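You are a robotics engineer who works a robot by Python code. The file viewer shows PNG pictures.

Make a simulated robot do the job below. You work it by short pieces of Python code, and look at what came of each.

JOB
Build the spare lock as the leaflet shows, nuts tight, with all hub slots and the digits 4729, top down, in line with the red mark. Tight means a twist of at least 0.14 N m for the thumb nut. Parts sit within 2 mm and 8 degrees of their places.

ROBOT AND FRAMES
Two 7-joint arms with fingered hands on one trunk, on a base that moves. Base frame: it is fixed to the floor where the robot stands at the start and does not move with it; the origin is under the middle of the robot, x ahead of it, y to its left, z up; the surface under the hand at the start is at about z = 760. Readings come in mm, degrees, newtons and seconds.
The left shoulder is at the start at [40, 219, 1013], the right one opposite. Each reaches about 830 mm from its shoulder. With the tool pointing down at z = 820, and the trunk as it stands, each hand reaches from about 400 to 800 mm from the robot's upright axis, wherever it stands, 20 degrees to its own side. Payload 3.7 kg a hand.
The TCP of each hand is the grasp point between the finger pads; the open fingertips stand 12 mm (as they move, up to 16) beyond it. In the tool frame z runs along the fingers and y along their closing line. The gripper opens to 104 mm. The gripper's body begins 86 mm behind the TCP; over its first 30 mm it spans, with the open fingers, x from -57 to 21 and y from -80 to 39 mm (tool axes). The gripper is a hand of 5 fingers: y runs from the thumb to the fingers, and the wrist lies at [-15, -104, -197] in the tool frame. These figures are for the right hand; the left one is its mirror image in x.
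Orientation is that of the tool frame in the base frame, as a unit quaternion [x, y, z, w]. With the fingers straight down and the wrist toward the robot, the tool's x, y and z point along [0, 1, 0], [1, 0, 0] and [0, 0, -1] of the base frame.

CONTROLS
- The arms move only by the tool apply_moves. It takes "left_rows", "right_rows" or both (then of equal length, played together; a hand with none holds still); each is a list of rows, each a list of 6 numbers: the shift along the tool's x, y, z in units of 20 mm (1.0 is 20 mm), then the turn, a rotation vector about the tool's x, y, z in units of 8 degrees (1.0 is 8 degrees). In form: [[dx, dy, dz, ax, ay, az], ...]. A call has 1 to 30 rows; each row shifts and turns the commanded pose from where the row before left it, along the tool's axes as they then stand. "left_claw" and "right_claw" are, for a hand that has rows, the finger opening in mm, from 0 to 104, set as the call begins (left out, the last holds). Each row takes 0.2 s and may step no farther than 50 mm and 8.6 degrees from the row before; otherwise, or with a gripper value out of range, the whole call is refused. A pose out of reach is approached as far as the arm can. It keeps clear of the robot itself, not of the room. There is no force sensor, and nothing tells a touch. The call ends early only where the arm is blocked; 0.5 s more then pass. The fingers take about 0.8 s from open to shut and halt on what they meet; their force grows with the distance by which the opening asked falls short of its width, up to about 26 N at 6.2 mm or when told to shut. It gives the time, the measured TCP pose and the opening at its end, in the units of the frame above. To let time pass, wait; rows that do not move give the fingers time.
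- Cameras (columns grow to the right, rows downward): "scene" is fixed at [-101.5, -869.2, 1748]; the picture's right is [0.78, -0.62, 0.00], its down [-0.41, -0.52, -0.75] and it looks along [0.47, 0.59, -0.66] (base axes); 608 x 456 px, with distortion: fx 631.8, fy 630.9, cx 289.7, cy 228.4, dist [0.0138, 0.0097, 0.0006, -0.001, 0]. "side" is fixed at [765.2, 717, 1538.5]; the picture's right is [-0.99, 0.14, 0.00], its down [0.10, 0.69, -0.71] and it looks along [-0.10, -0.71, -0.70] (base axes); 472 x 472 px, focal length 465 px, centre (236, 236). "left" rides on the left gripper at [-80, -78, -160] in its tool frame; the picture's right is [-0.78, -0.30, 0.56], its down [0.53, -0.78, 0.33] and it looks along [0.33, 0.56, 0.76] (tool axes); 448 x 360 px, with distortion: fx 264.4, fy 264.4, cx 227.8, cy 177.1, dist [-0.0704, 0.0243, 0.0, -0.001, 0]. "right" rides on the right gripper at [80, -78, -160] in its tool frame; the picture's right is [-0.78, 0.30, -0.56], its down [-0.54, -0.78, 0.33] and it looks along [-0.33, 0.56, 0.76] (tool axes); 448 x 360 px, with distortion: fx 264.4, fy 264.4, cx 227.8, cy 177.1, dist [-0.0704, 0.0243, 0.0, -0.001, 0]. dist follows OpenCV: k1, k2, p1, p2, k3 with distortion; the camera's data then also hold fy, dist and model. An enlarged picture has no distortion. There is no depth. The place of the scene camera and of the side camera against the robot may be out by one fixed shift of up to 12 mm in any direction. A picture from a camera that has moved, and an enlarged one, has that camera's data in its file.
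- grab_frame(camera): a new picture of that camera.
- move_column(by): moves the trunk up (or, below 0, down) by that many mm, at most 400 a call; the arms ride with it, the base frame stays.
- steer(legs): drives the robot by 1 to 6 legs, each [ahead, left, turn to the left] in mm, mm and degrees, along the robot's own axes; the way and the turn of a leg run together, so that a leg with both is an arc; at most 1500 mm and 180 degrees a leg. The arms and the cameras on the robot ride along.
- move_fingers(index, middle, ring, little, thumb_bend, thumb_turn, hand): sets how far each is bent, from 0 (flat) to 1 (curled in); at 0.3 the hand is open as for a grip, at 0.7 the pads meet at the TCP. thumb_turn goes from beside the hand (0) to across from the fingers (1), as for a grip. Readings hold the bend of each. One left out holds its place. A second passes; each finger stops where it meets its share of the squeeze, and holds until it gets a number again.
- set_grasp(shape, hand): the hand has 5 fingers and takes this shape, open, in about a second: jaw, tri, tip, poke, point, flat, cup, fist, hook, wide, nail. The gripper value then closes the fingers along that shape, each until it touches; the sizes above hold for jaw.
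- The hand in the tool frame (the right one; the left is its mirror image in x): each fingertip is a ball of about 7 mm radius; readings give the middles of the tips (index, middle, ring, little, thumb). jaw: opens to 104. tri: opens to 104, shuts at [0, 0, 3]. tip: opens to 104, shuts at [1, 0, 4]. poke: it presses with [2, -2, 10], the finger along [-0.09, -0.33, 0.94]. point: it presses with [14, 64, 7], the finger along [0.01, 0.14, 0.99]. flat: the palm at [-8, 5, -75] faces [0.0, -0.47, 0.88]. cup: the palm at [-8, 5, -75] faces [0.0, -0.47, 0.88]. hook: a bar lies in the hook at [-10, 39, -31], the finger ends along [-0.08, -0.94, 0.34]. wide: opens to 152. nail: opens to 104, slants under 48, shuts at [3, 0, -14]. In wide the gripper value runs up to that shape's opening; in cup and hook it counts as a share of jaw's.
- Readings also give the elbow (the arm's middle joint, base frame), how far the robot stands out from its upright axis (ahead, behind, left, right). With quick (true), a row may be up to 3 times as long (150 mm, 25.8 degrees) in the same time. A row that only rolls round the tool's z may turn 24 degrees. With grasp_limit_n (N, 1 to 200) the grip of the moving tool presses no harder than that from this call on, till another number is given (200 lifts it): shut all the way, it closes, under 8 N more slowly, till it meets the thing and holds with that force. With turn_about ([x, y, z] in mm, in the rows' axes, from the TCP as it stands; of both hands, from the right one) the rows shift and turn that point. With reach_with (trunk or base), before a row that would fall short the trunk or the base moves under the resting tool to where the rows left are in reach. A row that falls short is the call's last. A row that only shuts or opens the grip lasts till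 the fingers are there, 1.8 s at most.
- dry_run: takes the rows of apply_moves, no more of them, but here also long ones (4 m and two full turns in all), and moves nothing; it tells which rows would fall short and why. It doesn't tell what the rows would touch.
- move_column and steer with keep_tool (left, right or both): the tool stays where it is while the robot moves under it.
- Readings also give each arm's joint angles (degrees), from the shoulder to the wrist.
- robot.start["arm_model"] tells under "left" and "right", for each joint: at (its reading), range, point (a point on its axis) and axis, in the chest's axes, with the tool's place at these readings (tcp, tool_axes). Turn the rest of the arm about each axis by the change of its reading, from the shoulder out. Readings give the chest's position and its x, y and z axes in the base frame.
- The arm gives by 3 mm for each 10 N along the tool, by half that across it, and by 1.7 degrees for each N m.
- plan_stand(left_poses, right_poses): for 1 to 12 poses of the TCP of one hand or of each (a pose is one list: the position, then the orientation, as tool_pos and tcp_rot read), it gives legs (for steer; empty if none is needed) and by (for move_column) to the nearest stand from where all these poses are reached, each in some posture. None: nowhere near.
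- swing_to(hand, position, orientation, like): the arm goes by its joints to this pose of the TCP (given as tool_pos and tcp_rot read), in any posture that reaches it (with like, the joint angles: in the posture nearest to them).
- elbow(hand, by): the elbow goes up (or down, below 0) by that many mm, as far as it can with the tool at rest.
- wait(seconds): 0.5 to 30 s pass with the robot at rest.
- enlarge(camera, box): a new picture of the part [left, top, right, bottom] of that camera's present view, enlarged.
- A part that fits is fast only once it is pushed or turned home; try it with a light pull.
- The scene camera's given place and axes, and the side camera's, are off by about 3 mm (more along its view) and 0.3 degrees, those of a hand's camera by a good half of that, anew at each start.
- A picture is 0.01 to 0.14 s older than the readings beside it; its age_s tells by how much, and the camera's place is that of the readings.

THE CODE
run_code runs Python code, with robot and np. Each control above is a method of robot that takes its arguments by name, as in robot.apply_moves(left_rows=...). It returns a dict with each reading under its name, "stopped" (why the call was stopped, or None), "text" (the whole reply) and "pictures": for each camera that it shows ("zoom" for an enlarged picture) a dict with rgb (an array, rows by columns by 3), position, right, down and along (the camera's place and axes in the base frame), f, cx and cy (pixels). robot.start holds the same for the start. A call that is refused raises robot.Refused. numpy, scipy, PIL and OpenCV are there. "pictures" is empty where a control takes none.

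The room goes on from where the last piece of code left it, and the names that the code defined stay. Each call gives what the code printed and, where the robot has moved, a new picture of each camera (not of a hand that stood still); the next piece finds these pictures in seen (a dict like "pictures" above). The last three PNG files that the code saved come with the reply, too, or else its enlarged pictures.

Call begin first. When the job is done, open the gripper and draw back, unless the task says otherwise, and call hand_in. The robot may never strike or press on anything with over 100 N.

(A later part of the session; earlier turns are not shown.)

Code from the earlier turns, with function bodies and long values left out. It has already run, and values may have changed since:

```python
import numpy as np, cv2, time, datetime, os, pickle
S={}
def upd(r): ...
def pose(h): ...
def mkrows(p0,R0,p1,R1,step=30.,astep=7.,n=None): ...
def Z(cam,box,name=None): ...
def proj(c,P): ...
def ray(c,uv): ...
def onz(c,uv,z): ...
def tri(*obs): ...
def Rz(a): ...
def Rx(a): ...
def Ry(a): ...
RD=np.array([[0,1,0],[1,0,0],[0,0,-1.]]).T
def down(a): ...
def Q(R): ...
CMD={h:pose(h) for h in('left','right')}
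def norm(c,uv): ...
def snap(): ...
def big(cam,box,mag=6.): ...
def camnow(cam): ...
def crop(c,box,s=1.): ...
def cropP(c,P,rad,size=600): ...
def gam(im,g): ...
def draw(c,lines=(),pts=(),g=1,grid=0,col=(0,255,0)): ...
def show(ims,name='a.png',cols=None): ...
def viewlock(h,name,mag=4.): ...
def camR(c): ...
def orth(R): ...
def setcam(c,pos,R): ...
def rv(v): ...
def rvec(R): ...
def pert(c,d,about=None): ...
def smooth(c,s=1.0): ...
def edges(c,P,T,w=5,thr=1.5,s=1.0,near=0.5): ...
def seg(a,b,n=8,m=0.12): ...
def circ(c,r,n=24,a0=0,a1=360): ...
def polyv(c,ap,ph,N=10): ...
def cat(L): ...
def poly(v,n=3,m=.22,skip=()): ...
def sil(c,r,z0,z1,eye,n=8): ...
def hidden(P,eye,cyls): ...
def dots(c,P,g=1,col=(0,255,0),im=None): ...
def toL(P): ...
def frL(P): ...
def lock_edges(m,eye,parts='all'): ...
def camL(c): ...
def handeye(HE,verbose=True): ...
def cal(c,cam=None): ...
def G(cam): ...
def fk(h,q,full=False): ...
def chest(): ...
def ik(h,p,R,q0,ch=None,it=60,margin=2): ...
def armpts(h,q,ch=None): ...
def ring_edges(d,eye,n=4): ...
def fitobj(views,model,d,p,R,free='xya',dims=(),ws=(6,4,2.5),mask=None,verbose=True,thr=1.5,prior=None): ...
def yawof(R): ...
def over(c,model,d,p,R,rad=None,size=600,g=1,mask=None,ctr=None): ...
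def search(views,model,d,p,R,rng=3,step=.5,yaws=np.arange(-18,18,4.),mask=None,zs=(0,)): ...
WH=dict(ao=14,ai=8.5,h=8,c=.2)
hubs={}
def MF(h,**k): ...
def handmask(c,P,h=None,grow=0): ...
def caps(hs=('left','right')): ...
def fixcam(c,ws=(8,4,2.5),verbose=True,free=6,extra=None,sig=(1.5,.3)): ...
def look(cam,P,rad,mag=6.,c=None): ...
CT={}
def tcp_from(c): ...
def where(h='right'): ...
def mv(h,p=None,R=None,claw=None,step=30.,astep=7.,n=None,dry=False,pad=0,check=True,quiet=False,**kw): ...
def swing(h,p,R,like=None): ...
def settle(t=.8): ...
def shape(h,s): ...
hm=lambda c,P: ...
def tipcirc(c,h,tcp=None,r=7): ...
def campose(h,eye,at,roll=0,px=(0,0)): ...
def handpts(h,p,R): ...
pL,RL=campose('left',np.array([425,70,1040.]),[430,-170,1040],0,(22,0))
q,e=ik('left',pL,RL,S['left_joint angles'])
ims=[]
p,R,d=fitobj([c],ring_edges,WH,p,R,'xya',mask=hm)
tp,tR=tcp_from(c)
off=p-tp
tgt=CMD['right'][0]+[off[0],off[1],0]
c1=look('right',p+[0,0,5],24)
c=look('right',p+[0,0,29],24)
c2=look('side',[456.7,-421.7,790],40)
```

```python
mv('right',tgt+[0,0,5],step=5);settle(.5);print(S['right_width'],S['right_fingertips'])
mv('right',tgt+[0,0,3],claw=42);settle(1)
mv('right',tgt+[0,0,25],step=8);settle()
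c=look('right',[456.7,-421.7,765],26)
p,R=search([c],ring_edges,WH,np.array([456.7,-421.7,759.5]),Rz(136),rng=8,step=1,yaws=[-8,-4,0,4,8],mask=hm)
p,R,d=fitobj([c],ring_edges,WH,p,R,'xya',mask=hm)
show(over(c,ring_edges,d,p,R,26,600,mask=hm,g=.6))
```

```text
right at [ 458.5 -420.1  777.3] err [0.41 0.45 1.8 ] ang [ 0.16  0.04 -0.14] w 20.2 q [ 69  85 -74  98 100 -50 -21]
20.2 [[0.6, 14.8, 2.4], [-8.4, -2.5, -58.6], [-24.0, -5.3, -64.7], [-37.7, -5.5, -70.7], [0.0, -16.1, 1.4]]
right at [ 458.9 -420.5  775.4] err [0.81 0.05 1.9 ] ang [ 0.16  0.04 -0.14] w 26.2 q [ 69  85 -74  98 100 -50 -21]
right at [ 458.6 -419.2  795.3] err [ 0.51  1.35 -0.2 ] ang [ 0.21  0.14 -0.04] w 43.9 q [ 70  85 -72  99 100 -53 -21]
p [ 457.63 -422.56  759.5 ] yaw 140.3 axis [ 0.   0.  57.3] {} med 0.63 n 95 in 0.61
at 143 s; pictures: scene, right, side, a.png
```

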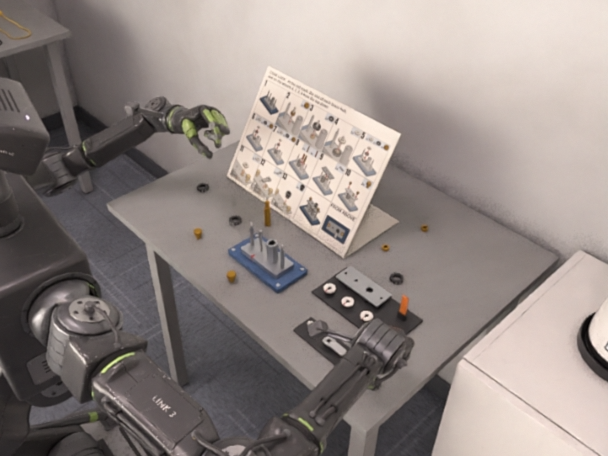

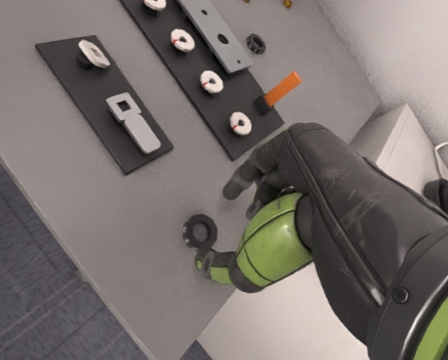

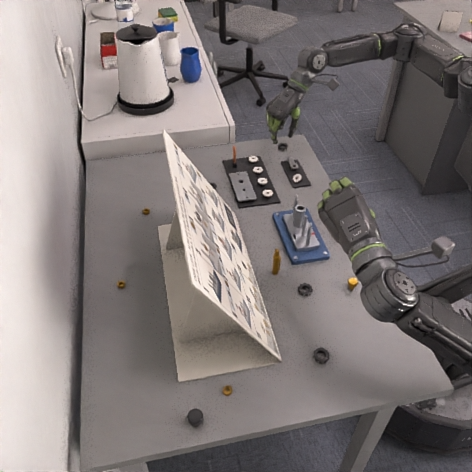

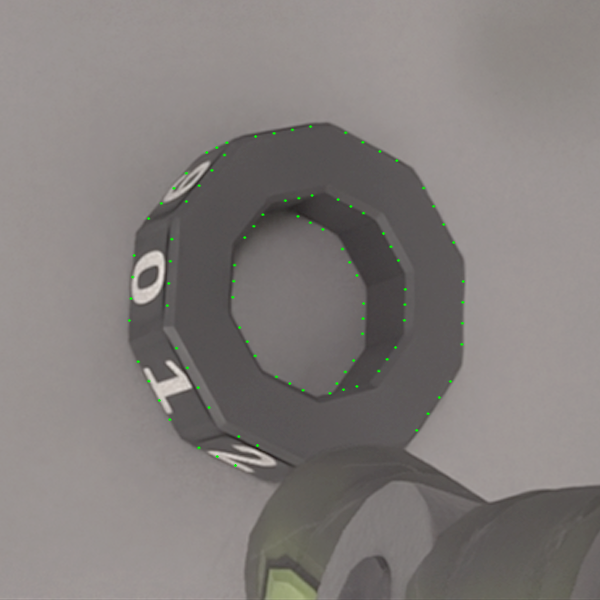

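```python
def inhand(c,p,R):
    tp,tR=tcp_from(c);pt=tR.T@(p-tp);Rt=tR.T@R
    print('in tool: origin',pt,'axis tilt',-Rt[:2,2]*57.3,'yaw vs tool %.1f'%((yawof(RD@Rt))%360));return pt,Rt
def tips(h):
    f=S[h+'_fingertips'];print('w',S[h+'_width'],'index',f[0],'thumb',f[4],'bend',S[h+'_bend'])
p,R,d=fitobj([c],ring_edges,WH,p,R,'xyza',mask=hm)
tp,tR=tcp_from(c);off=p-tp;print(off)
tgt=CMD['right'][0]+[off[0],off[1],0]
shape('right','nail');mv('right',claw=39,grasp_limit_n=200);settle(1.5);tips('right')
Rg=down(yawof(R)-108);tgt[:2]-=(Rg@[1.5,0,0])[:2]
for z in(762,755,753,751.5):
    tgt[2]=z;mv('right',tgt,Rg,step=5);settle(.5);tips('right')
mv('right',claw=0,grasp_limit_n=5);settle(1);tips('right')
c1=look('right',p+[0,0,5],24)
mv('right',tgt+[0,0,16],step=8);settle();tips('right')
c=look('right',p+[0,0,20],24);c2=look('side',[456.7,-421.7,780],40)
show([draw(cropP(c1,p+[0,0,5],26,600),g=.6),draw(cropP(c,p+[0,0,20],26,600),g=.6),draw(cropP(c2,[456.7,-421.7,780],40,600),g=.7)])
```

```text
p [ 456.82 -422.32  761.01] yaw 140.1 axis [ 0.   0.  57.3] {} med 0.46 n 95 in 0.73
[ -3.32  -1.8  -36.24]
right at [ 458.6 -419.2  795.7] err [0.51 1.35 0.2 ] ang [ 0.21  0.14 -0.04] w 39.2 q [ 70  85 -72  99 100 -53 -21]
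w 37.8 index [2.7, 25.8, -12.4] thumb [0.9, -26.1, -14.7] bend [0.65, 0.93, 0.95, 0.96, 0.44, 1.0]
right at [ 456.1 -424.2  761.3] err [ 0.53 -0.57 -0.7 ] ang [ 0.    0.   -0.31] w 37.8 q [ 66  85 -74  97 102 -48 -26]
w 37.8 index [2.7, 25.8, -12.4] thumb [0.9, -26.1, -14.7] bend [0.65, 0.93, 0.95, 0.96, 0.44, 1.0]
right at [ 455.6 -423.3  755.3] err [0.03 0.33 0.3 ] ang [ 0.    0.   -0.31] w 37.8 q [ 65  84 -75  97 102 -47 -27]
w 37.8 index [2.7, 25.8, -12.4] thumb [0.9, -26.1, -14.7] bend [0.65, 0.93, 0.95, 0.96, 0.44, 1.0]
right at [ 456.4 -423.8  754.4] err [ 0.83 -0.17  1.4 ] ang [-0.06 -0.1   0.14] w 37.9 q [ 65  84 -75  96 103 -47 -28]
w 37.9 index [2.7, 26.6, -13.8] thumb [0.9, -26.1, -14.7] bend [0.65, 0.93, 0.95, 0.96, 0.44, 1.0]
right at [ 456.  -423.6  753.9] err [0.43 0.03 2.4 ] ang [-0.06 -0.1   0.14] w 38.5 q [ 65  84 -75  97 103 -47 -28]
w 38.5 index [0.3, 27.9, -13.0] thumb [0.9, -26.1, -14.7] bend [0.65, 0.93, 0.95, 0.96, 0.44, 1.0]
right at [ 456.8 -423.6  752.9] err [1.23 0.03 1.4 ] ang [-0.06 -0.1   0.14] w 29.5 q [ 65  84 -75  97 103 -47 -28]
w 24.4 index [3.1, 18.3, -14.2] thumb [1.8, -20.8, -14.4] bend [0.72, 0.98, 0.99, 1.0, 0.5, 1.0]
right at [ 456.1 -423.   767.9] err [0.53 0.63 0.4 ] ang [-0.04  0.16  0.04] w 23.8 q [ 66  85 -73  97 103 -49 -27]
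w 23.8 index [3.1, 18.3, -14.2] thumb [1.8, -20.8, -14.4] bend [0.72, 1.0, 1.0, 1.0, 0.5, 1.0]
at 156 s; pictures: scene, right, side, a.png
```

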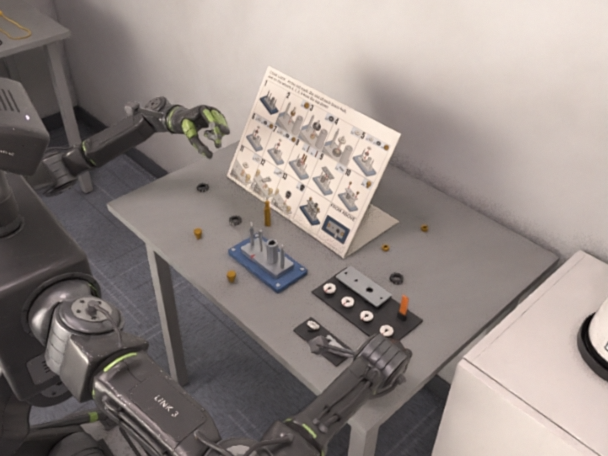

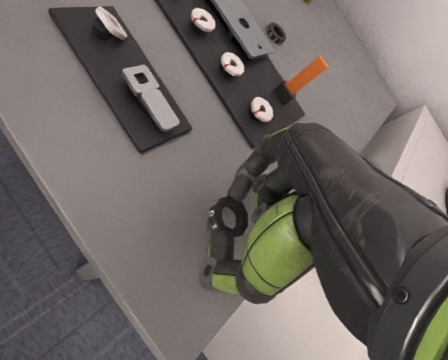

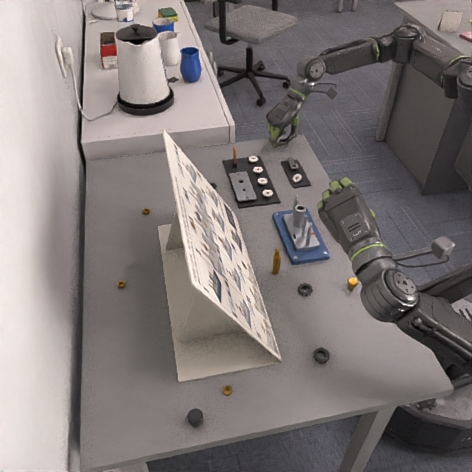

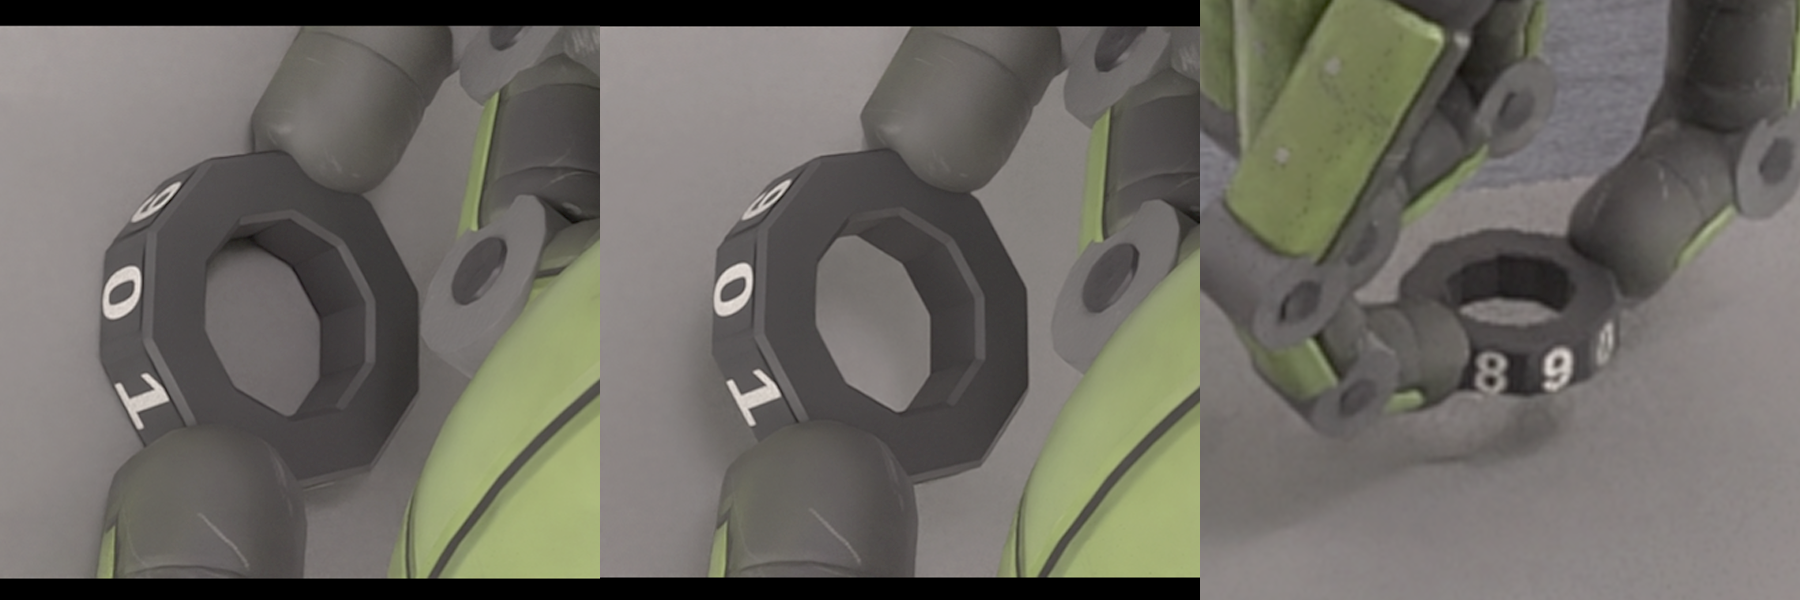

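```python
h8=r'''
def caps(hs=('left','right')):
    o=[]
    for h in hs:
        p,R=pose(h);f=np.array(S[h+'_fingertips']);sx=1 if h=='right' else -1
        W=lambda v,p=p,R=R:p+R@np.array(v,float)
        i,t=f[0],f[4]
        if t[2]<-8:  # nail
            o+=[(W(i),W(i+[0,18,-5]),7.5),(W(i+[0,18,-5]),W([sx*5,i[1]+28,-42]),9),(W([sx*5,i[1]+28,-42]),W([sx*8,20,-80]),11)]
            o+=[(W(t),W(t+[0,-24,-7]),8.5),(W(t+[0,-24,-7]),W([0,-42,-55]),11),(W([0,-42,-55]),W([0,-35,-100]),18)]
        else:
            o+=[(W(i),W(i+[0,10,-15]),7.5),(W(i+[0,10,-15]),W([sx*5,i[1]+17,-37]),9),(W([sx*5,i[1]+17,-37]),W([sx*8,25,-80]),11)]
            o+=[(W(t),W(t+[0,-10,-22]),8.5),(W(t+[0,-10,-22]),W([0,-42,-55]),11),(W([0,-42,-55]),W([0,-35,-100]),18)]
        o+=[(W([-15*sx,0,-90]),W([-15*sx,-100,-195]),42)]
        for k in(1,2,3):
            if f[k][1]<5: o+=[(W(f[k]),W([f[k][0],5,-33]),8),(W([f[k][0],5,-33]),W([f[k][0],32,-33]),8),(W([f[k][0],32,-33]),W([f[k][0],25,-80]),9)]
            else: o+=[(W(f[k]),W([f[k][0],25,-75]),11)]
    return o
def hm(c,P): return handmask(c,P,grow=.7)
'''
open('h8.py','w').write(h8);exec(h8)
c['caps']=caps()
p1,R1=search([c],ring_edges,WH,p+[0,0,14],R,rng=4,step=.7,yaws=[-6,-3,0,3,6],mask=hm)
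p1,R1,d=fitobj([c],ring_edges,WH,p1,R1,'xyzta',mask=hm,ws=(8,5,3));inhand(c,p1,R1)
im1=over(c,ring_edges,d,p1,R1,24,600,mask=hm,g=.6)
MF('right',middle=.2,ring=.2,little=.2);settle(3);tips('right');print(S['right_fingertips'])
c=look('right',p1+[0,0,4],24)
p2,R2,d=fitobj([c],ring_edges,WH,p1,R1,'xyzta',mask=hm,ws=(12,8,5,3));inhand(c,p2,R2)
show([im1,over(c,ring_edges,d,p2,R2,24,600,mask=hm,g=.6)])
```

```text
p [ 457.37 -423.18  771.75] yaw 141.7 axis [-1.22  0.52 57.28] {} med 0.44 n 89 in 0.65
in tool: origin [-0.11  0.8  -3.47] axis tilt [-1.22  0.64] yaw vs tool 109.5
{'middle': 0.2, 'ring': 0.2, 'little': 0.2} -> [0.72, 0.96, 0.97, 0.99, 0.5, 1.0] [[3.1, 18.3, -14.2], [-10.0, -3.0, -52.7], [-26.3, -5.3, -58.2], [-36.0, -7.2, -64.1], [1.8, -20.8, -14.4]] 24.4 fingers
w 24.4 index [3.1, 18.3, -14.2] thumb [1.8, -20.8, -14.4] bend [0.72, 0.95, 0.96, 0.98, 0.5, 1.0]
[[3.1, 18.3, -14.2], [-10.4, -2.9, -51.5], [-27.1, -6.5, -56.9], [-35.7, -6.8, -63.9], [1.8, -20.8, -14.4]]
p [ 457.2  -423.13  771.81] yaw 141.6 axis [-1.12  0.27 57.29] {} med 0.47 n 87 in 0.67
in tool: origin [-0.04  0.78 -3.54] axis tilt [-0.95  0.69] yaw vs tool 109.4
at 161 s; pictures: scene, side, a.png
```

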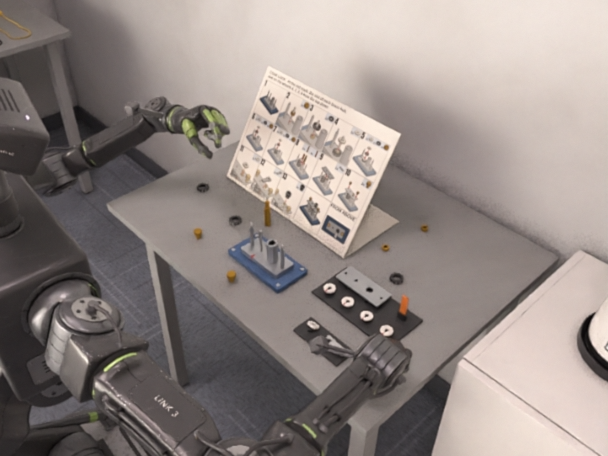

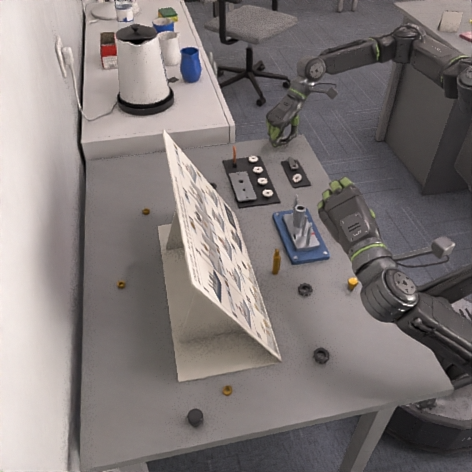

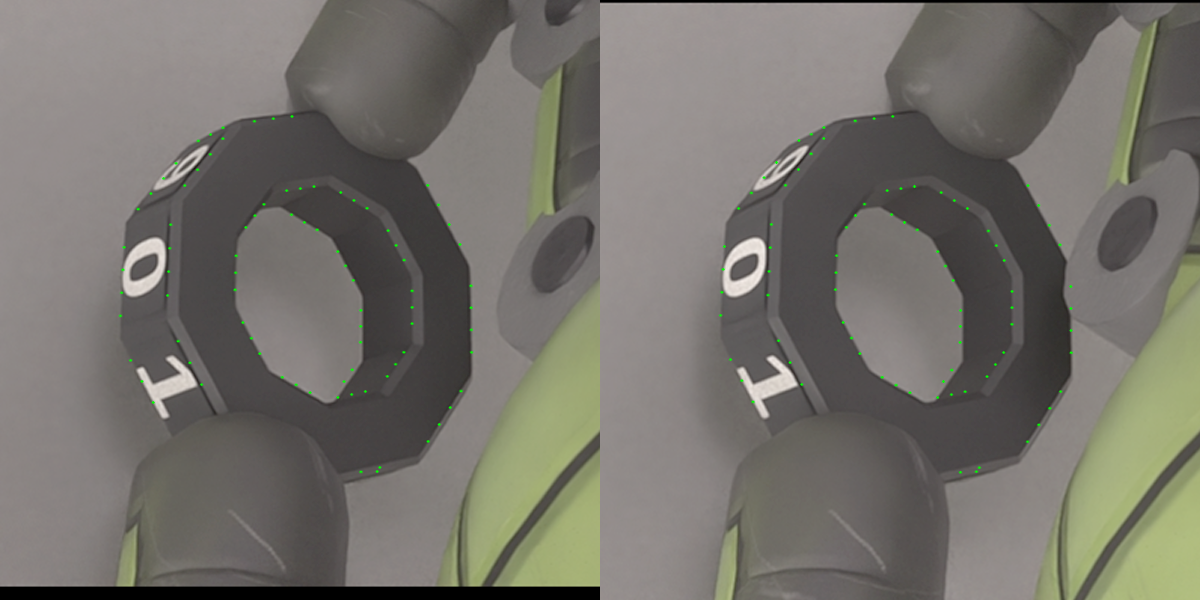

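```python
r=MF('right',middle=.2,ring=.2,little=.2);print(r['text'])
r=MF('right',middle=.2,ring=.2,little=.2)
```

```text
{'middle': 0.2, 'ring': 0.2, 'little': 0.2} -> [0.72, 0.92, 0.92, 0.94, 0.5, 1.0] [[3.1, 18.3, -14.2], [-9.6, -2.6, -46.4], [-27.3, -7.0, -50.6], [-36.2, -8.1, -58.8], [1.8, -20.8, -14.4]] 24.4 fingers
clock: 161.8
left_tool_pos: [466.6, 90.8, 1006.2]
left_tcp_rot: [0.801, 0.152, -0.231, 0.531]
left_width: 14.7
left_shape: tip
left_bend: [0.63, 0.93, 0.95, 0.96, 0.64, 1.0]
left_fingertips: [[-1.0, 15.1, 3.9], [9.4, -4.7, -46.7], [25.1, -6.6, -54.8], [37.3, -7.6, -61.3], [-0.7, -15.9, 2.7]]
left_joint angles: [45.8, 41.8, -28.6, 95.3, 142.4, -53.3, -32.4]
left_elbow: [224.0, 425.0, 861.1]
right_tool_pos: [456.3, -422.9, 767.9]
right_tcp_rot: [0.484, 0.875, 0.0, -0.001]
right_width: 24.4
right_shape: fingers
right_bend: [0.72, 0.92, 0.92, 0.94, 0.5, 1.0]
right_fingertips: [[3.1, 18.3, -14.2], [-9.6, -2.6, -46.4], [-27.3, -7.0, -50.6], [-36.2, -8.1, -58.8], [1.8, -20.8, -14.4]]
right_joint angles: [66.2, 84.6, -73.3, 97.0, 102.8, -49.1, -26.7]
right_elbow: [86.3, -533.1, 1000.2]
trunk travel left (down, up): [-250.0, 221.0]
robot x, y, heading: [-1.5, 0.8, -0.1]
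stands out: [549.0, 418.0, 501.0, 591.0]
chest position: [1.4, -0.6, 1015.2]
chest axes: [[1.0, 0.0, -0.001], [0.0, 1.0, 0.0009], [0.001, -0.0009, 1.0]]
{'middle': 0.2, 'ring': 0.2, 'little': 0.2} -> [0.72, 0.88, 0.88, 0.9, 0.5, 1.0] [[3.1, 18.3, -14.2], [-9.3, -2.0, -40.0], [-26.1, -4.2, -44.7], [-37.3, -8.1, -52.6], [1.5, -19.9, -15.2]] 24.4 fingers
at 163 s; pictures: scene, side
```

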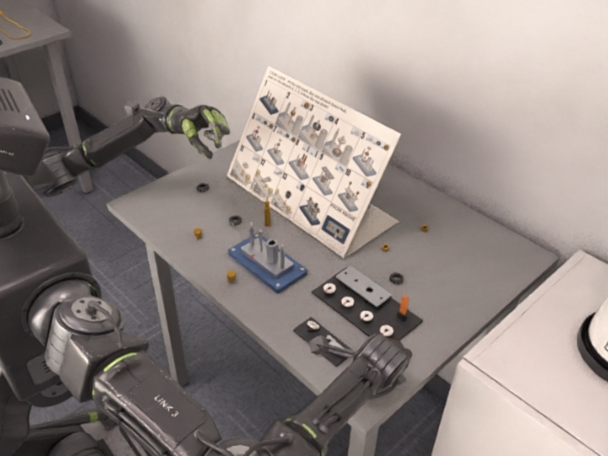

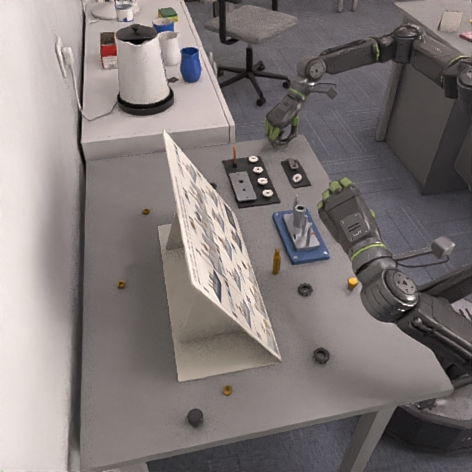

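```python
mv('right',claw=0,quiet=True);settle(1);tips('right');print(S['right_fingertips'])
def mf(h,**k): return upd(robot.move_fingers(hand=h,**k))
mf('left',index=.5,thumb_bend=.5)
for b in(.85,.8,.75,.7,.65,.6,.5,.3,.1,0):
    mf('left',middle=b,ring=b,little=b);
    if b<=.3: mf('left',middle=b,ring=b,little=b)
    print(b,S['left_bend'][1:4],S['left_fingertips'][1:4])
mf('left',index=.62,thumb_bend=.62)
for t in(1,.95,.9,.85,.8):
    mf('left',thumb_turn=t);print(t,S['left_bend'],S['left_fingertips'][0],S['left_fingertips'][4])
```

```text
w 23.9 index [2.6, 18.6, -13.9] thumb [1.5, -19.9, -15.2] bend [0.71, 0.99, 1.0, 1.0, 0.5, 1.0]
[[2.6, 18.6, -13.9], [-8.7, -3.7, -55.9], [-25.2, -6.3, -62.6], [-36.7, -6.0, -69.5], [1.5, -19.9, -15.2]]
0.85 [0.88, 0.89, 0.9] [[8.7, -12.0, -35.5], [25.6, -14.0, -41.6], [33.5, -12.1, -51.6]]
0.8 [0.8, 0.81, 0.83] [[9.8, -9.8, -15.8], [25.2, -11.9, -22.1], [34.1, -10.2, -35.2]]
0.75 [0.75, 0.75, 0.75] [[9.7, -3.0, -5.5], [26.2, -3.4, -9.0], [37.7, -1.3, -18.7]]
0.7 [0.7, 0.7, 0.7] [[11.2, 7.4, 2.9], [26.9, 7.8, -0.5], [43.0, 8.8, -11.8]]
0.65 [0.65, 0.65, 0.65] [[10.7, 13.7, 2.2], [26.5, 13.8, 0.2], [43.3, 16.4, -12.4]]
0.6 [0.61, 0.6, 0.6] [[10.6, 19.5, 3.3], [26.8, 21.2, 0.1], [43.6, 21.7, -11.9]]
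0.5 [0.5, 0.5, 0.5] [[10.2, 33.0, 4.1], [28.2, 32.3, 1.0], [43.1, 34.8, -12.0]]
0.3 [0.3, 0.3, 0.3] [[10.7, 58.4, 4.7], [27.9, 60.1, 0.1], [42.6, 56.9, -19.1]]
0.1 [0.1, 0.1, 0.09] [[10.2, 91.6, -6.4], [30.8, 86.3, -13.4], [49.3, 70.9, -30.0]]
0 [0.0, 0.0, 0.0] [[11.5, 106.5, -20.0], [33.3, 97.4, -23.3], [53.0, 77.2, -36.8]]
1 [0.61, 0.0, 0.0, 0.0, 0.33, 1.0] [-6.3, 18.1, 4.1] [3.2, -35.4, 5.7]
0.95 [0.61, 0.0, 0.0, 0.0, 0.33, 1.0] [-6.3, 18.1, 4.1] [-4.8, -37.2, 6.5]
0.9 [0.61, 0.0, 0.0, 0.0, 0.33, 0.97] [-6.3, 18.1, 4.1] [-11.2, -38.1, 5.9]
0.85 [0.61, 0.0, 0.0, 0.0, 0.33, 0.93] [-6.3, 18.1, 4.1] [-19.2, -36.2, 5.0]
0.8 [0.61, 0.0, 0.0, 0.0, 0.33, 0.88] [-6.3, 18.1, 4.1] [-26.6, -38.7, 3.3]
at 187 s; pictures: scene, left, side
```

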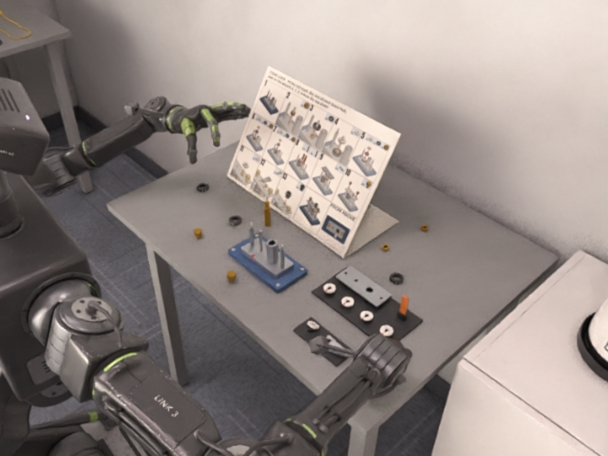

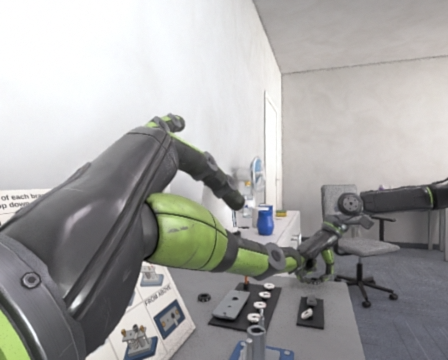

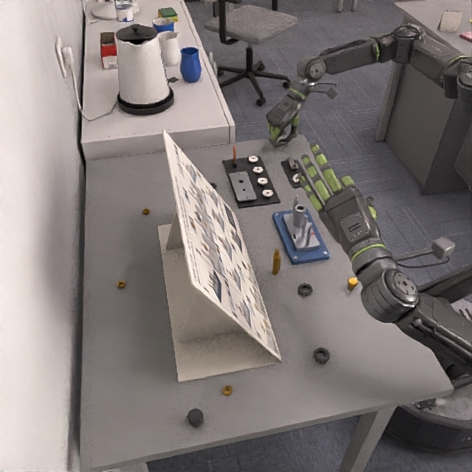

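```python
def T(h,**k):
    mf(h,**k);f=S[h+'_fingertips'];print(k,S[h+'_bend'],f[0],f[4],S[h+'_width'])
T('left',thumb_turn=1,thumb_bend=.62)
T('left',thumb_turn=1,thumb_bend=.62)
T('left',middle=.12,ring=.12,little=.12)
T('left',index=.62,thumb_bend=.62)
T('left',index=.5,thumb_bend=.5)
T('left',index=.62,thumb_bend=.62)
T('left',thumb_turn=.97,thumb_bend=.62)
T('left',thumb_turn=.94,thumb_bend=.62)
T('left',thumb_turn=.94,thumb_bend=.55,index=.55)
T('left',thumb_turn=.94,thumb_bend=.66,index=.66)
```

```text
{'thumb_turn': 1, 'thumb_bend': 0.62} [0.61, 0.0, 0.0, 0.0, 0.33, 1.0] [-6.3, 18.1, 4.1] [3.0, -33.6, 6.1] 38.0
{'thumb_turn': 1, 'thumb_bend': 0.62} [0.61, 0.0, 0.0, 0.0, 0.33, 1.0] [-6.3, 18.1, 4.1] [3.0, -36.1, 5.9] 39.2
{'middle': 0.12, 'ring': 0.12, 'little': 0.12} [0.61, 0.12, 0.12, 0.13, 0.4, 1.0] [-6.3, 18.1, 4.1] [0.3, -25.2, 4.7] 29.5
{'index': 0.62, 'thumb_bend': 0.62} [0.61, 0.12, 0.12, 0.12, 0.62, 1.0] [-6.3, 18.1, 4.1] [-0.2, -19.7, 3.0] 22.5
{'index': 0.5, 'thumb_bend': 0.5} [0.5, 0.12, 0.12, 0.12, 0.45, 0.99] [-5.7, 33.7, 4.1] [0.3, -34.4, 3.0] 52.3
{'index': 0.62, 'thumb_bend': 0.62} [0.61, 0.12, 0.12, 0.12, 0.62, 1.0] [-6.5, 18.0, 3.4] [0.0, -18.2, 3.6] 21.1
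{'thumb_turn': 0.97, 'thumb_bend': 0.62} [0.61, 0.12, 0.12, 0.12, 0.62, 0.98] [-6.5, 18.0, 3.4] [-3.7, -19.0, 2.8] 21.9
{'thumb_turn': 0.94, 'thumb_bend': 0.62} [0.61, 0.12, 0.12, 0.12, 0.62, 0.96] [-6.5, 18.0, 3.4] [-7.6, -18.8, 2.9] 22.0
{'thumb_turn': 0.94, 'thumb_bend': 0.55, 'index': 0.55} [0.55, 0.12, 0.12, 0.12, 0.54, 0.95] [-6.9, 27.0, 3.3] [-8.1, -29.1, 2.8] 40.8
{'thumb_turn': 0.94, 'thumb_bend': 0.66, 'index': 0.66} [0.65, 0.12, 0.12, 0.12, 0.65, 0.96] [-5.5, 12.4, 3.8] [-6.8, -14.7, 3.5] 12.5
at 197 s; pictures: scene, left, side
```

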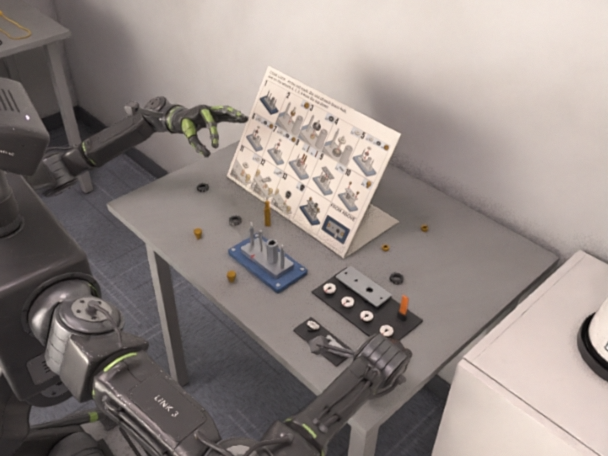

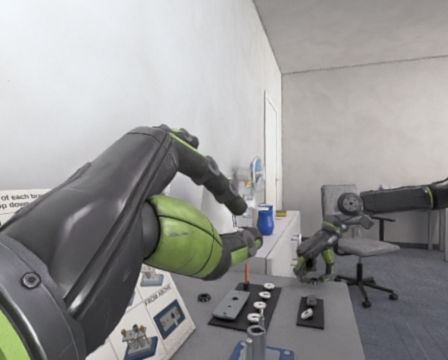

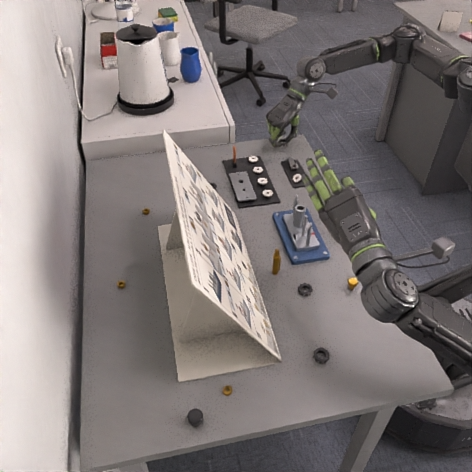

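```python
tgt=CMD['right'][0].copy();tgt[2]=756.5
mv('right',tgt,step=4);settle(.5)
mv('right',claw=40,grasp_limit_n=200);settle(.5);tips('right')
mv('right',tgt+[0,0,40],step=10)
mv('right',[470,-330,900],down(38))
mv('left',[420,260,1000],down(-30));shape('left','tip');mv('left',claw=10)
pA=hubs['A'][0];Rg=down(38.2)
mv('right',[pA[0]-30,pA[1]-40,880],Rg,claw=27)
mv('right',[pA[0],pA[1]-5,830],Rg,dry=True)
```

```text
right at [ 456.2 -424.3  756.5] err [ 0.63 -0.67  0.  ] ang [0.  0.  0.2] w 23.8 q [ 65  84 -74  97 103 -47 -27]
right at [ 456.2 -424.3  756.6] err [ 0.63 -0.67  0.1 ] ang [0.   0.   0.04] w 40.7 q [ 65  84 -74  97 103 -47 -27]
w 40.7 index [0.9, 28.2, -12.9] thumb [1.4, -28.7, -15.0] bend [0.64, 0.93, 0.95, 0.96, 0.42, 1.0]
right at [ 455.6 -423.1  797.9] err [0.03 0.53 1.4 ] ang [0.   0.   0.04] w 40.7 q [ 68  85 -70  98 103 -54 -25]
right at [ 470.5 -330.1  899.8] err [ 0.5 -0.1 -0.2] ang [ 0.1   0.21 -0.21] w 40.7 q [ 80  74 -62 103  98 -72  -9]
left at [418.6 260.1 997.5] err [-1.4  0.1 -2.5] ang [-0.36 -0.07  0.16] w 12.5 q [ 85  67 -47 116  93 -90  19]
left at [418.6 260.  997.4] err [-1.4  0.  -2.6] ang [-0.36 -0.07  0.16] w 9.9 q [ 85  67 -47 116  93 -90  19]
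right at [ 705.9 -215.8  879.6] err [ 0.31  1.55 -0.4 ] ang [-0.05  0.15 -0.41] w 26.0 q [ 89  20 -63  30  85 -70 -32]
right hand would fall short: row 2, 3 (row 2: the arm is stretched; short by 9.0 mm and 0.0 degrees; no clear posture reaches the last pose from here; it does with the base 100.0 mm ahead and 0.0 to the left; it does with the tool turned by [19.0, -24.0, 0.0] degrees about the base axes; with reach_with the robot looks for a place from which the rows are in reach)
at 213 s; pictures: scene, right, left, side
```

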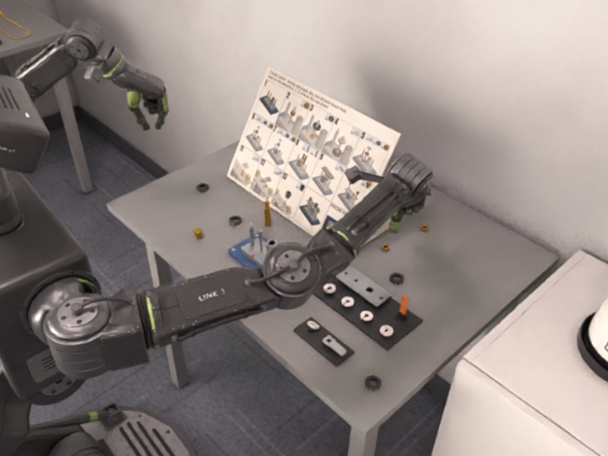

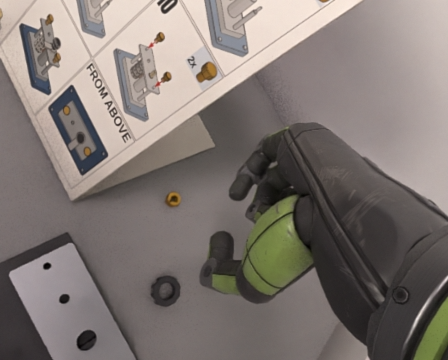

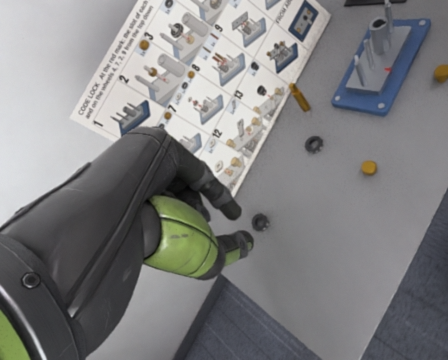

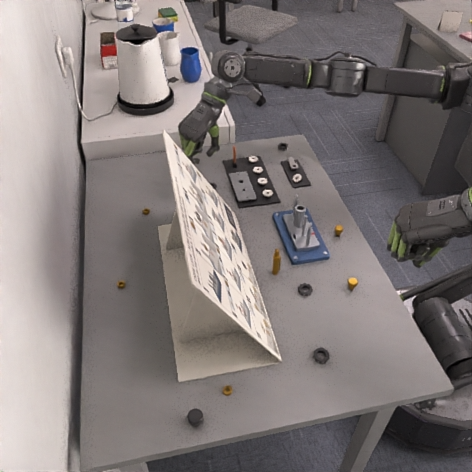

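```python
mv('right',[450,-330,950],down(20))
pL,RL=campose('left',np.array([330,480,1000.]),[150,150,200],0,(15,-10))
print(pL,RL[:,2],RL[:,1])
best=[]
for roll in range(-180,180,20):
    pL,RL=campose('left',np.array([330,520,1120.]),[150,150,200],roll,(15,-10))
    q,e=ik('left',pL,RL,S['left_joint angles']);print(roll,pL,q.round(),round(e,1),round(np.linalg.norm(rvec(RL@CMD['left'][1].T))))
a=Z('scene',[0,300,250,456]);b=Z('side',[330,230,472,472])
```

```text
right at [ 450.1 -328.9  949.8] err [ 0.1  1.1 -0.2] ang [ 0.09 -0.07  0.36] w 26.0 q [ 86  76 -59 111  89 -80  15]
[361.56 445.03 810.75] [-0.28  0.23 -0.93] [-0.   -0.97 -0.24]
-180 [231.75 419.64 984.69] [  51.  112.  -32.  105.  131. -113.  110.] 0.0 140
-160 [221.41 444.16 976.85] [  52.  112.  -37.  100.  128. -113.   84.] 0.0 122
-140 [220.34 469.96 966.69] [  50.  110.  -38.   94.  125. -113.   58.] 0.0 104
-120 [228.67 493.91 955.43] [  43.  106.  -33.   87.  123. -113.   35.] 0.1 86
-100 [245.38 513.13 944.43] [  26.  102.  -18.   80.  121. -113.   13.] 0.1 70
-80 [268.47 525.3  935.01] [  -2.  102.    7.   73.  121. -112.   -9.] 0.2 55
-60 [295.14 528.95 928.33] [ 150.   78. -144.   69.  120. -113.  -28.] 0.0 45
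-40 [322.19 523.64 925.17] [ 135.   75. -129.   66.  121. -113.  -45.] 0.0 42
-20 [346.35 510.02 925.92] [ 129.   72. -121.   67.  122. -113.  -61.] 0.0 47
0 [364.7  489.73 930.49] [ 125.   70. -116.   70.  123. -113.  -75.] 0.0 59
20 [375.03 465.2  938.33] [ 125.   70. -113.   75.  124. -113.  -89.] 0.0 74
40 [376.1  439.41 948.5 ] [ 127.   71. -111.   82.  125. -113. -102.] 0.0 91
60 [367.78 415.46 959.76] [ 132.   73. -113.   89.  128. -113. -116.] 0.0 109
80 [351.07 396.24 970.76] [ 142.   75. -119.   96.  130. -113. -131.] 0.0 127
100 [327.98 384.07 980.17] [ 163.   77. -138.  102.  133. -113. -150.] 0.0 145
120 [301.31 380.42 986.86] [ 168.   80. -141.  106.  132. -113. -166.] 21.4 164
140 [274.26 385.72 990.01] [ 168.   81. -142.  106.  131. -113.  170.] 52.5 177
160 [250.1  399.34 989.26] [ 168.   84. -141.  107.  129. -113.  152.] 78.9 159
at 216 s; pictures: scene, right, side, 451_zoom.png, 452_zoom.png
```

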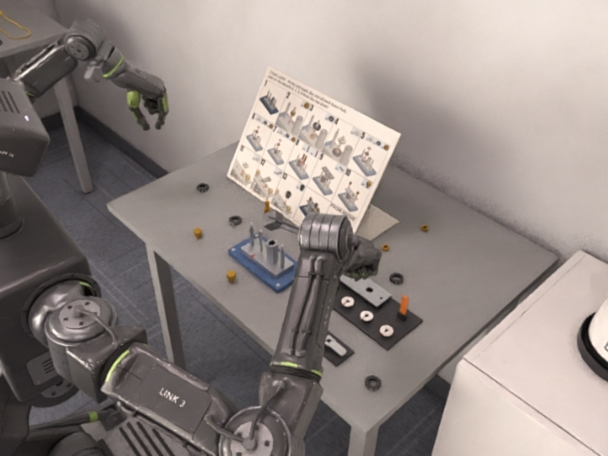

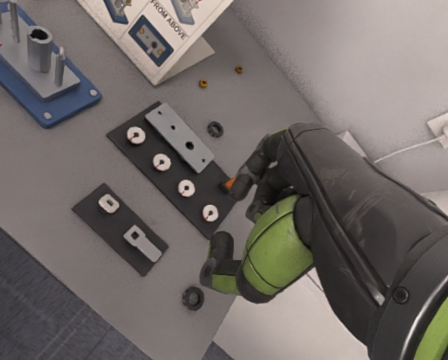

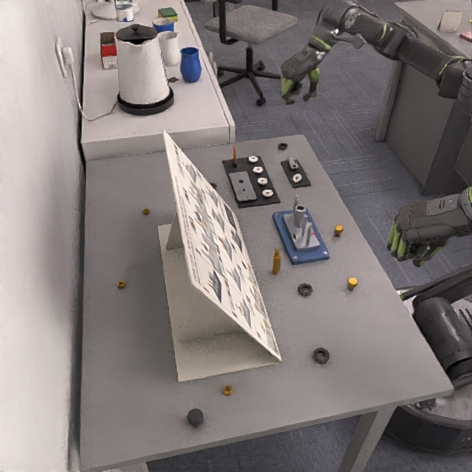

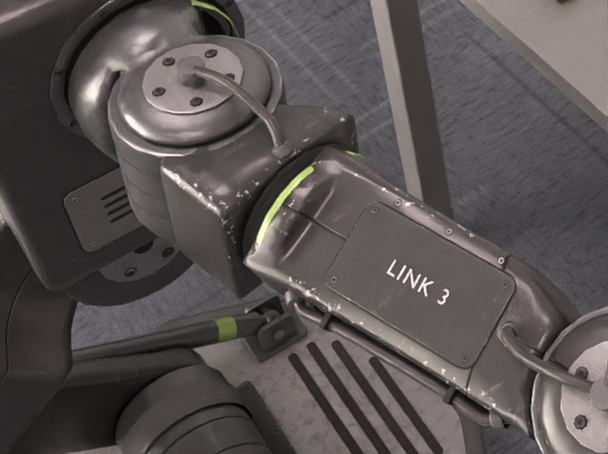

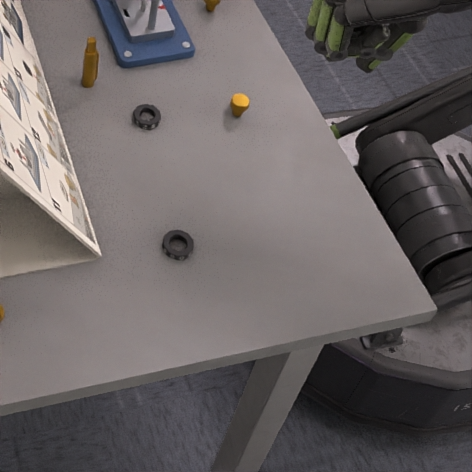

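```python
mv('left',[330,480,1000],down(-60))
mv('left',[300,480,980],down(-125));settle()
B1=cal(big('left',[0,0,448,360],2))
mv('left',[330,520,1000],down(-30))
mv('left',[330,560,1000],down(20));settle()
B2=cal(big('left',[0,0,448,360],2))
def gridl(z,xs,ys):
    return [np.linspace([x,ys[0],z],[x,ys[-1],z],30) for x in xs]+[np.linspace([xs[0],y,z],[xs[-1],y,z],30) for y in ys]
cir=lambda x,y,z,r:np.vstack([circ([x,y,z],r,40)[0]]*2)[:41]
show([draw(B1,[cir(0,0,0,300),cir(0,0,250,300),cir(0,0,250,400)],g=.6,grid=100),draw(B2,gridl(0,range(400,1001,200),range(400,1401,200)),g=.6,grid=100)])
```

```text
left at [329.2 480.8 999.4] err [-0.8  0.8 -0.6] ang [-0.14  0.08 -0.09] w 9.4 q [  75   90  -39   86  122 -105  -50]
left at [301.2 480.5 976.9] err [ 1.2  0.5 -3.1] ang [-0.14 -0.07  0.2 ] w 9.4 q [ 154   81 -148   84  131 -116 -116]
Traceback (most recent call last):
  File "code46", line 4, in <module>
    mv('left',[330,520,1000],down(-30))
    ~~^^^^^^^^^^^^^^^^^^^^^^^^^^^^^^^^^
  File "code30", line 9, in mv
    if not ok: raise RuntimeError(r['text'])
               ^^^^^^^^^^^^^^^^^^^^^^^^^^^^^
RuntimeError: left hand would fall short: row 1, 2, 3, 4, 5, 6, 7 (row 1: joint 3, 6 at its end (1 is at the shoulder); short by 4.0 mm and 6.0 degrees; another posture of the arm reaches the last pose; with reach_with the robot looks for a place from which the rows are in reach)
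left fingertips at the last pose, as now bent (base frame): [[340.0, 514.0, 995.0], [331.0, 531.0, 1046.0], [336.0, 546.0, 1054.0], [340.0, 558.0, 1061.0], [319.0, 528.0, 996.0]]
at 223 s; pictures: scene, left, side, 465_zoom.png, 466_zoom.png, 467_zoom.png
```

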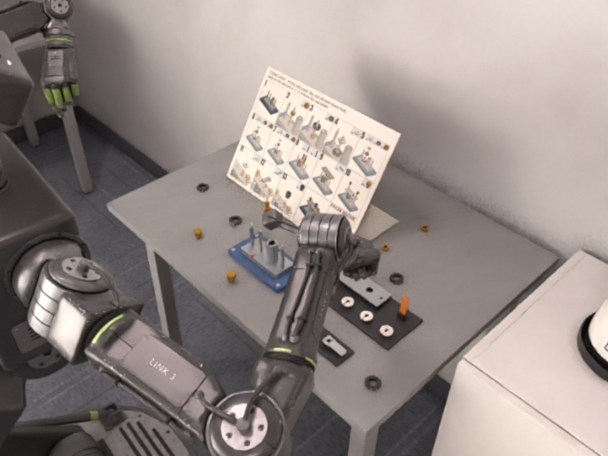

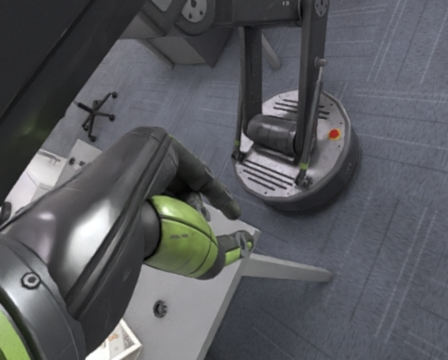

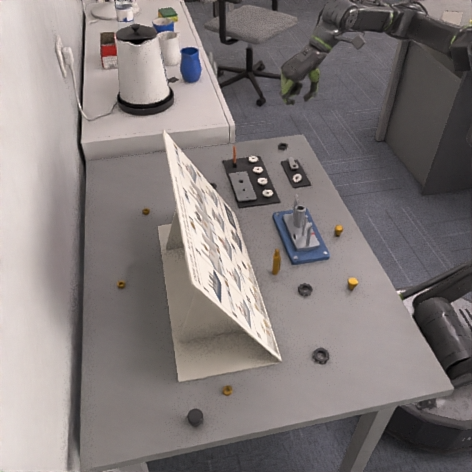

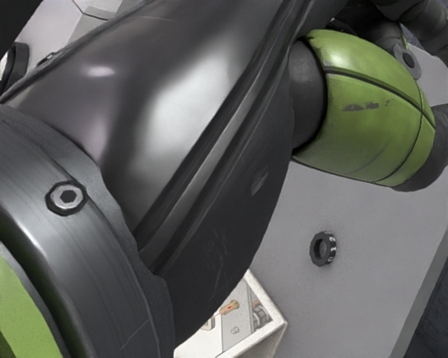

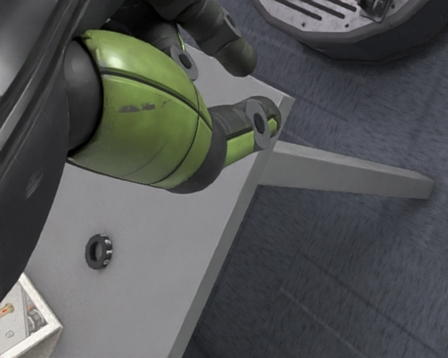

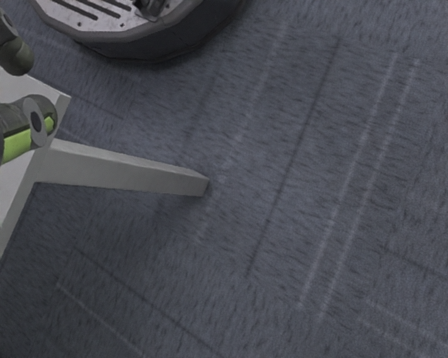

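```python
q0=np.array(S['left_joint angles']);pt=np.array([330,520,1000.]);q1,e=ik('left',pt,down(-30),[95,95,-58,100,105,-100,-15]);print(q1,e)
for s in np.linspace(0,1,5):
    a=armpts('left',q0+(q1-q0)*s);print(a[3],a[5],a[7])
swing('left',pt,down(-30),q1)
mv('left',[330,600,1000],down(10));settle()
B2=cal(big('left',[0,0,448,360],2))
def gridl(z,xs,ys):
    return [np.linspace([x,ys[0],z],[x,ys[-1],z],30) for x in xs]+[np.linspace([xs[0],y,z],[xs[-1],y,z],30) for y in ys]
cir=lambda x,y,z,r:np.vstack([circ([x,y,z],r,40)[0]]*2)[:41]
show([draw(B1,[cir(0,0,0,300),cir(0,0,200,300)],g=.6,grid=100),draw(B2,gridl(0,range(400,1001,200),range(400,1401,200)),g=.6,grid=100)])
```

```text
[ 90.59 105.13 -71.03  97.98 114.04 -79.06 -35.1 ] 0.025330693705998747
[  81.53  533.52 1139.35] [ 371.62  560.13 1174.44] [300.65 481.9  977.34]
[  70.41  537.73 1108.51] [ 359.03  559.42 1156.73] [317.78 471.33 955.38]
[  44.87  539.44 1088.63] [ 329.63  569.73 1152.53] [325.8  475.11 949.97]
[  10.7   538.03 1084.73] [ 289.39  581.91 1165.36] [328.55 493.46 963.76]
[ -24.61  532.84 1099.25] [ 247.    585.18 1197.14] [ 329.99  519.98 1000.01]
left at [329.3 520.1 999.4] err [-0.7  0.1 -0.6] [-0.06  0.1   0.16] [147.6, 104.6, -111.7, 96.9, 101.7, -94.7, -30.2]
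left at [ 330.6  598.9 1000.1] err [ 0.6 -1.1  0.1] ang [-0.32 -0.03  0.23] w 9.4 q [ 147  106 -106   96   79  -92   -1]
at 228 s; pictures: scene, left, side, a.png
```

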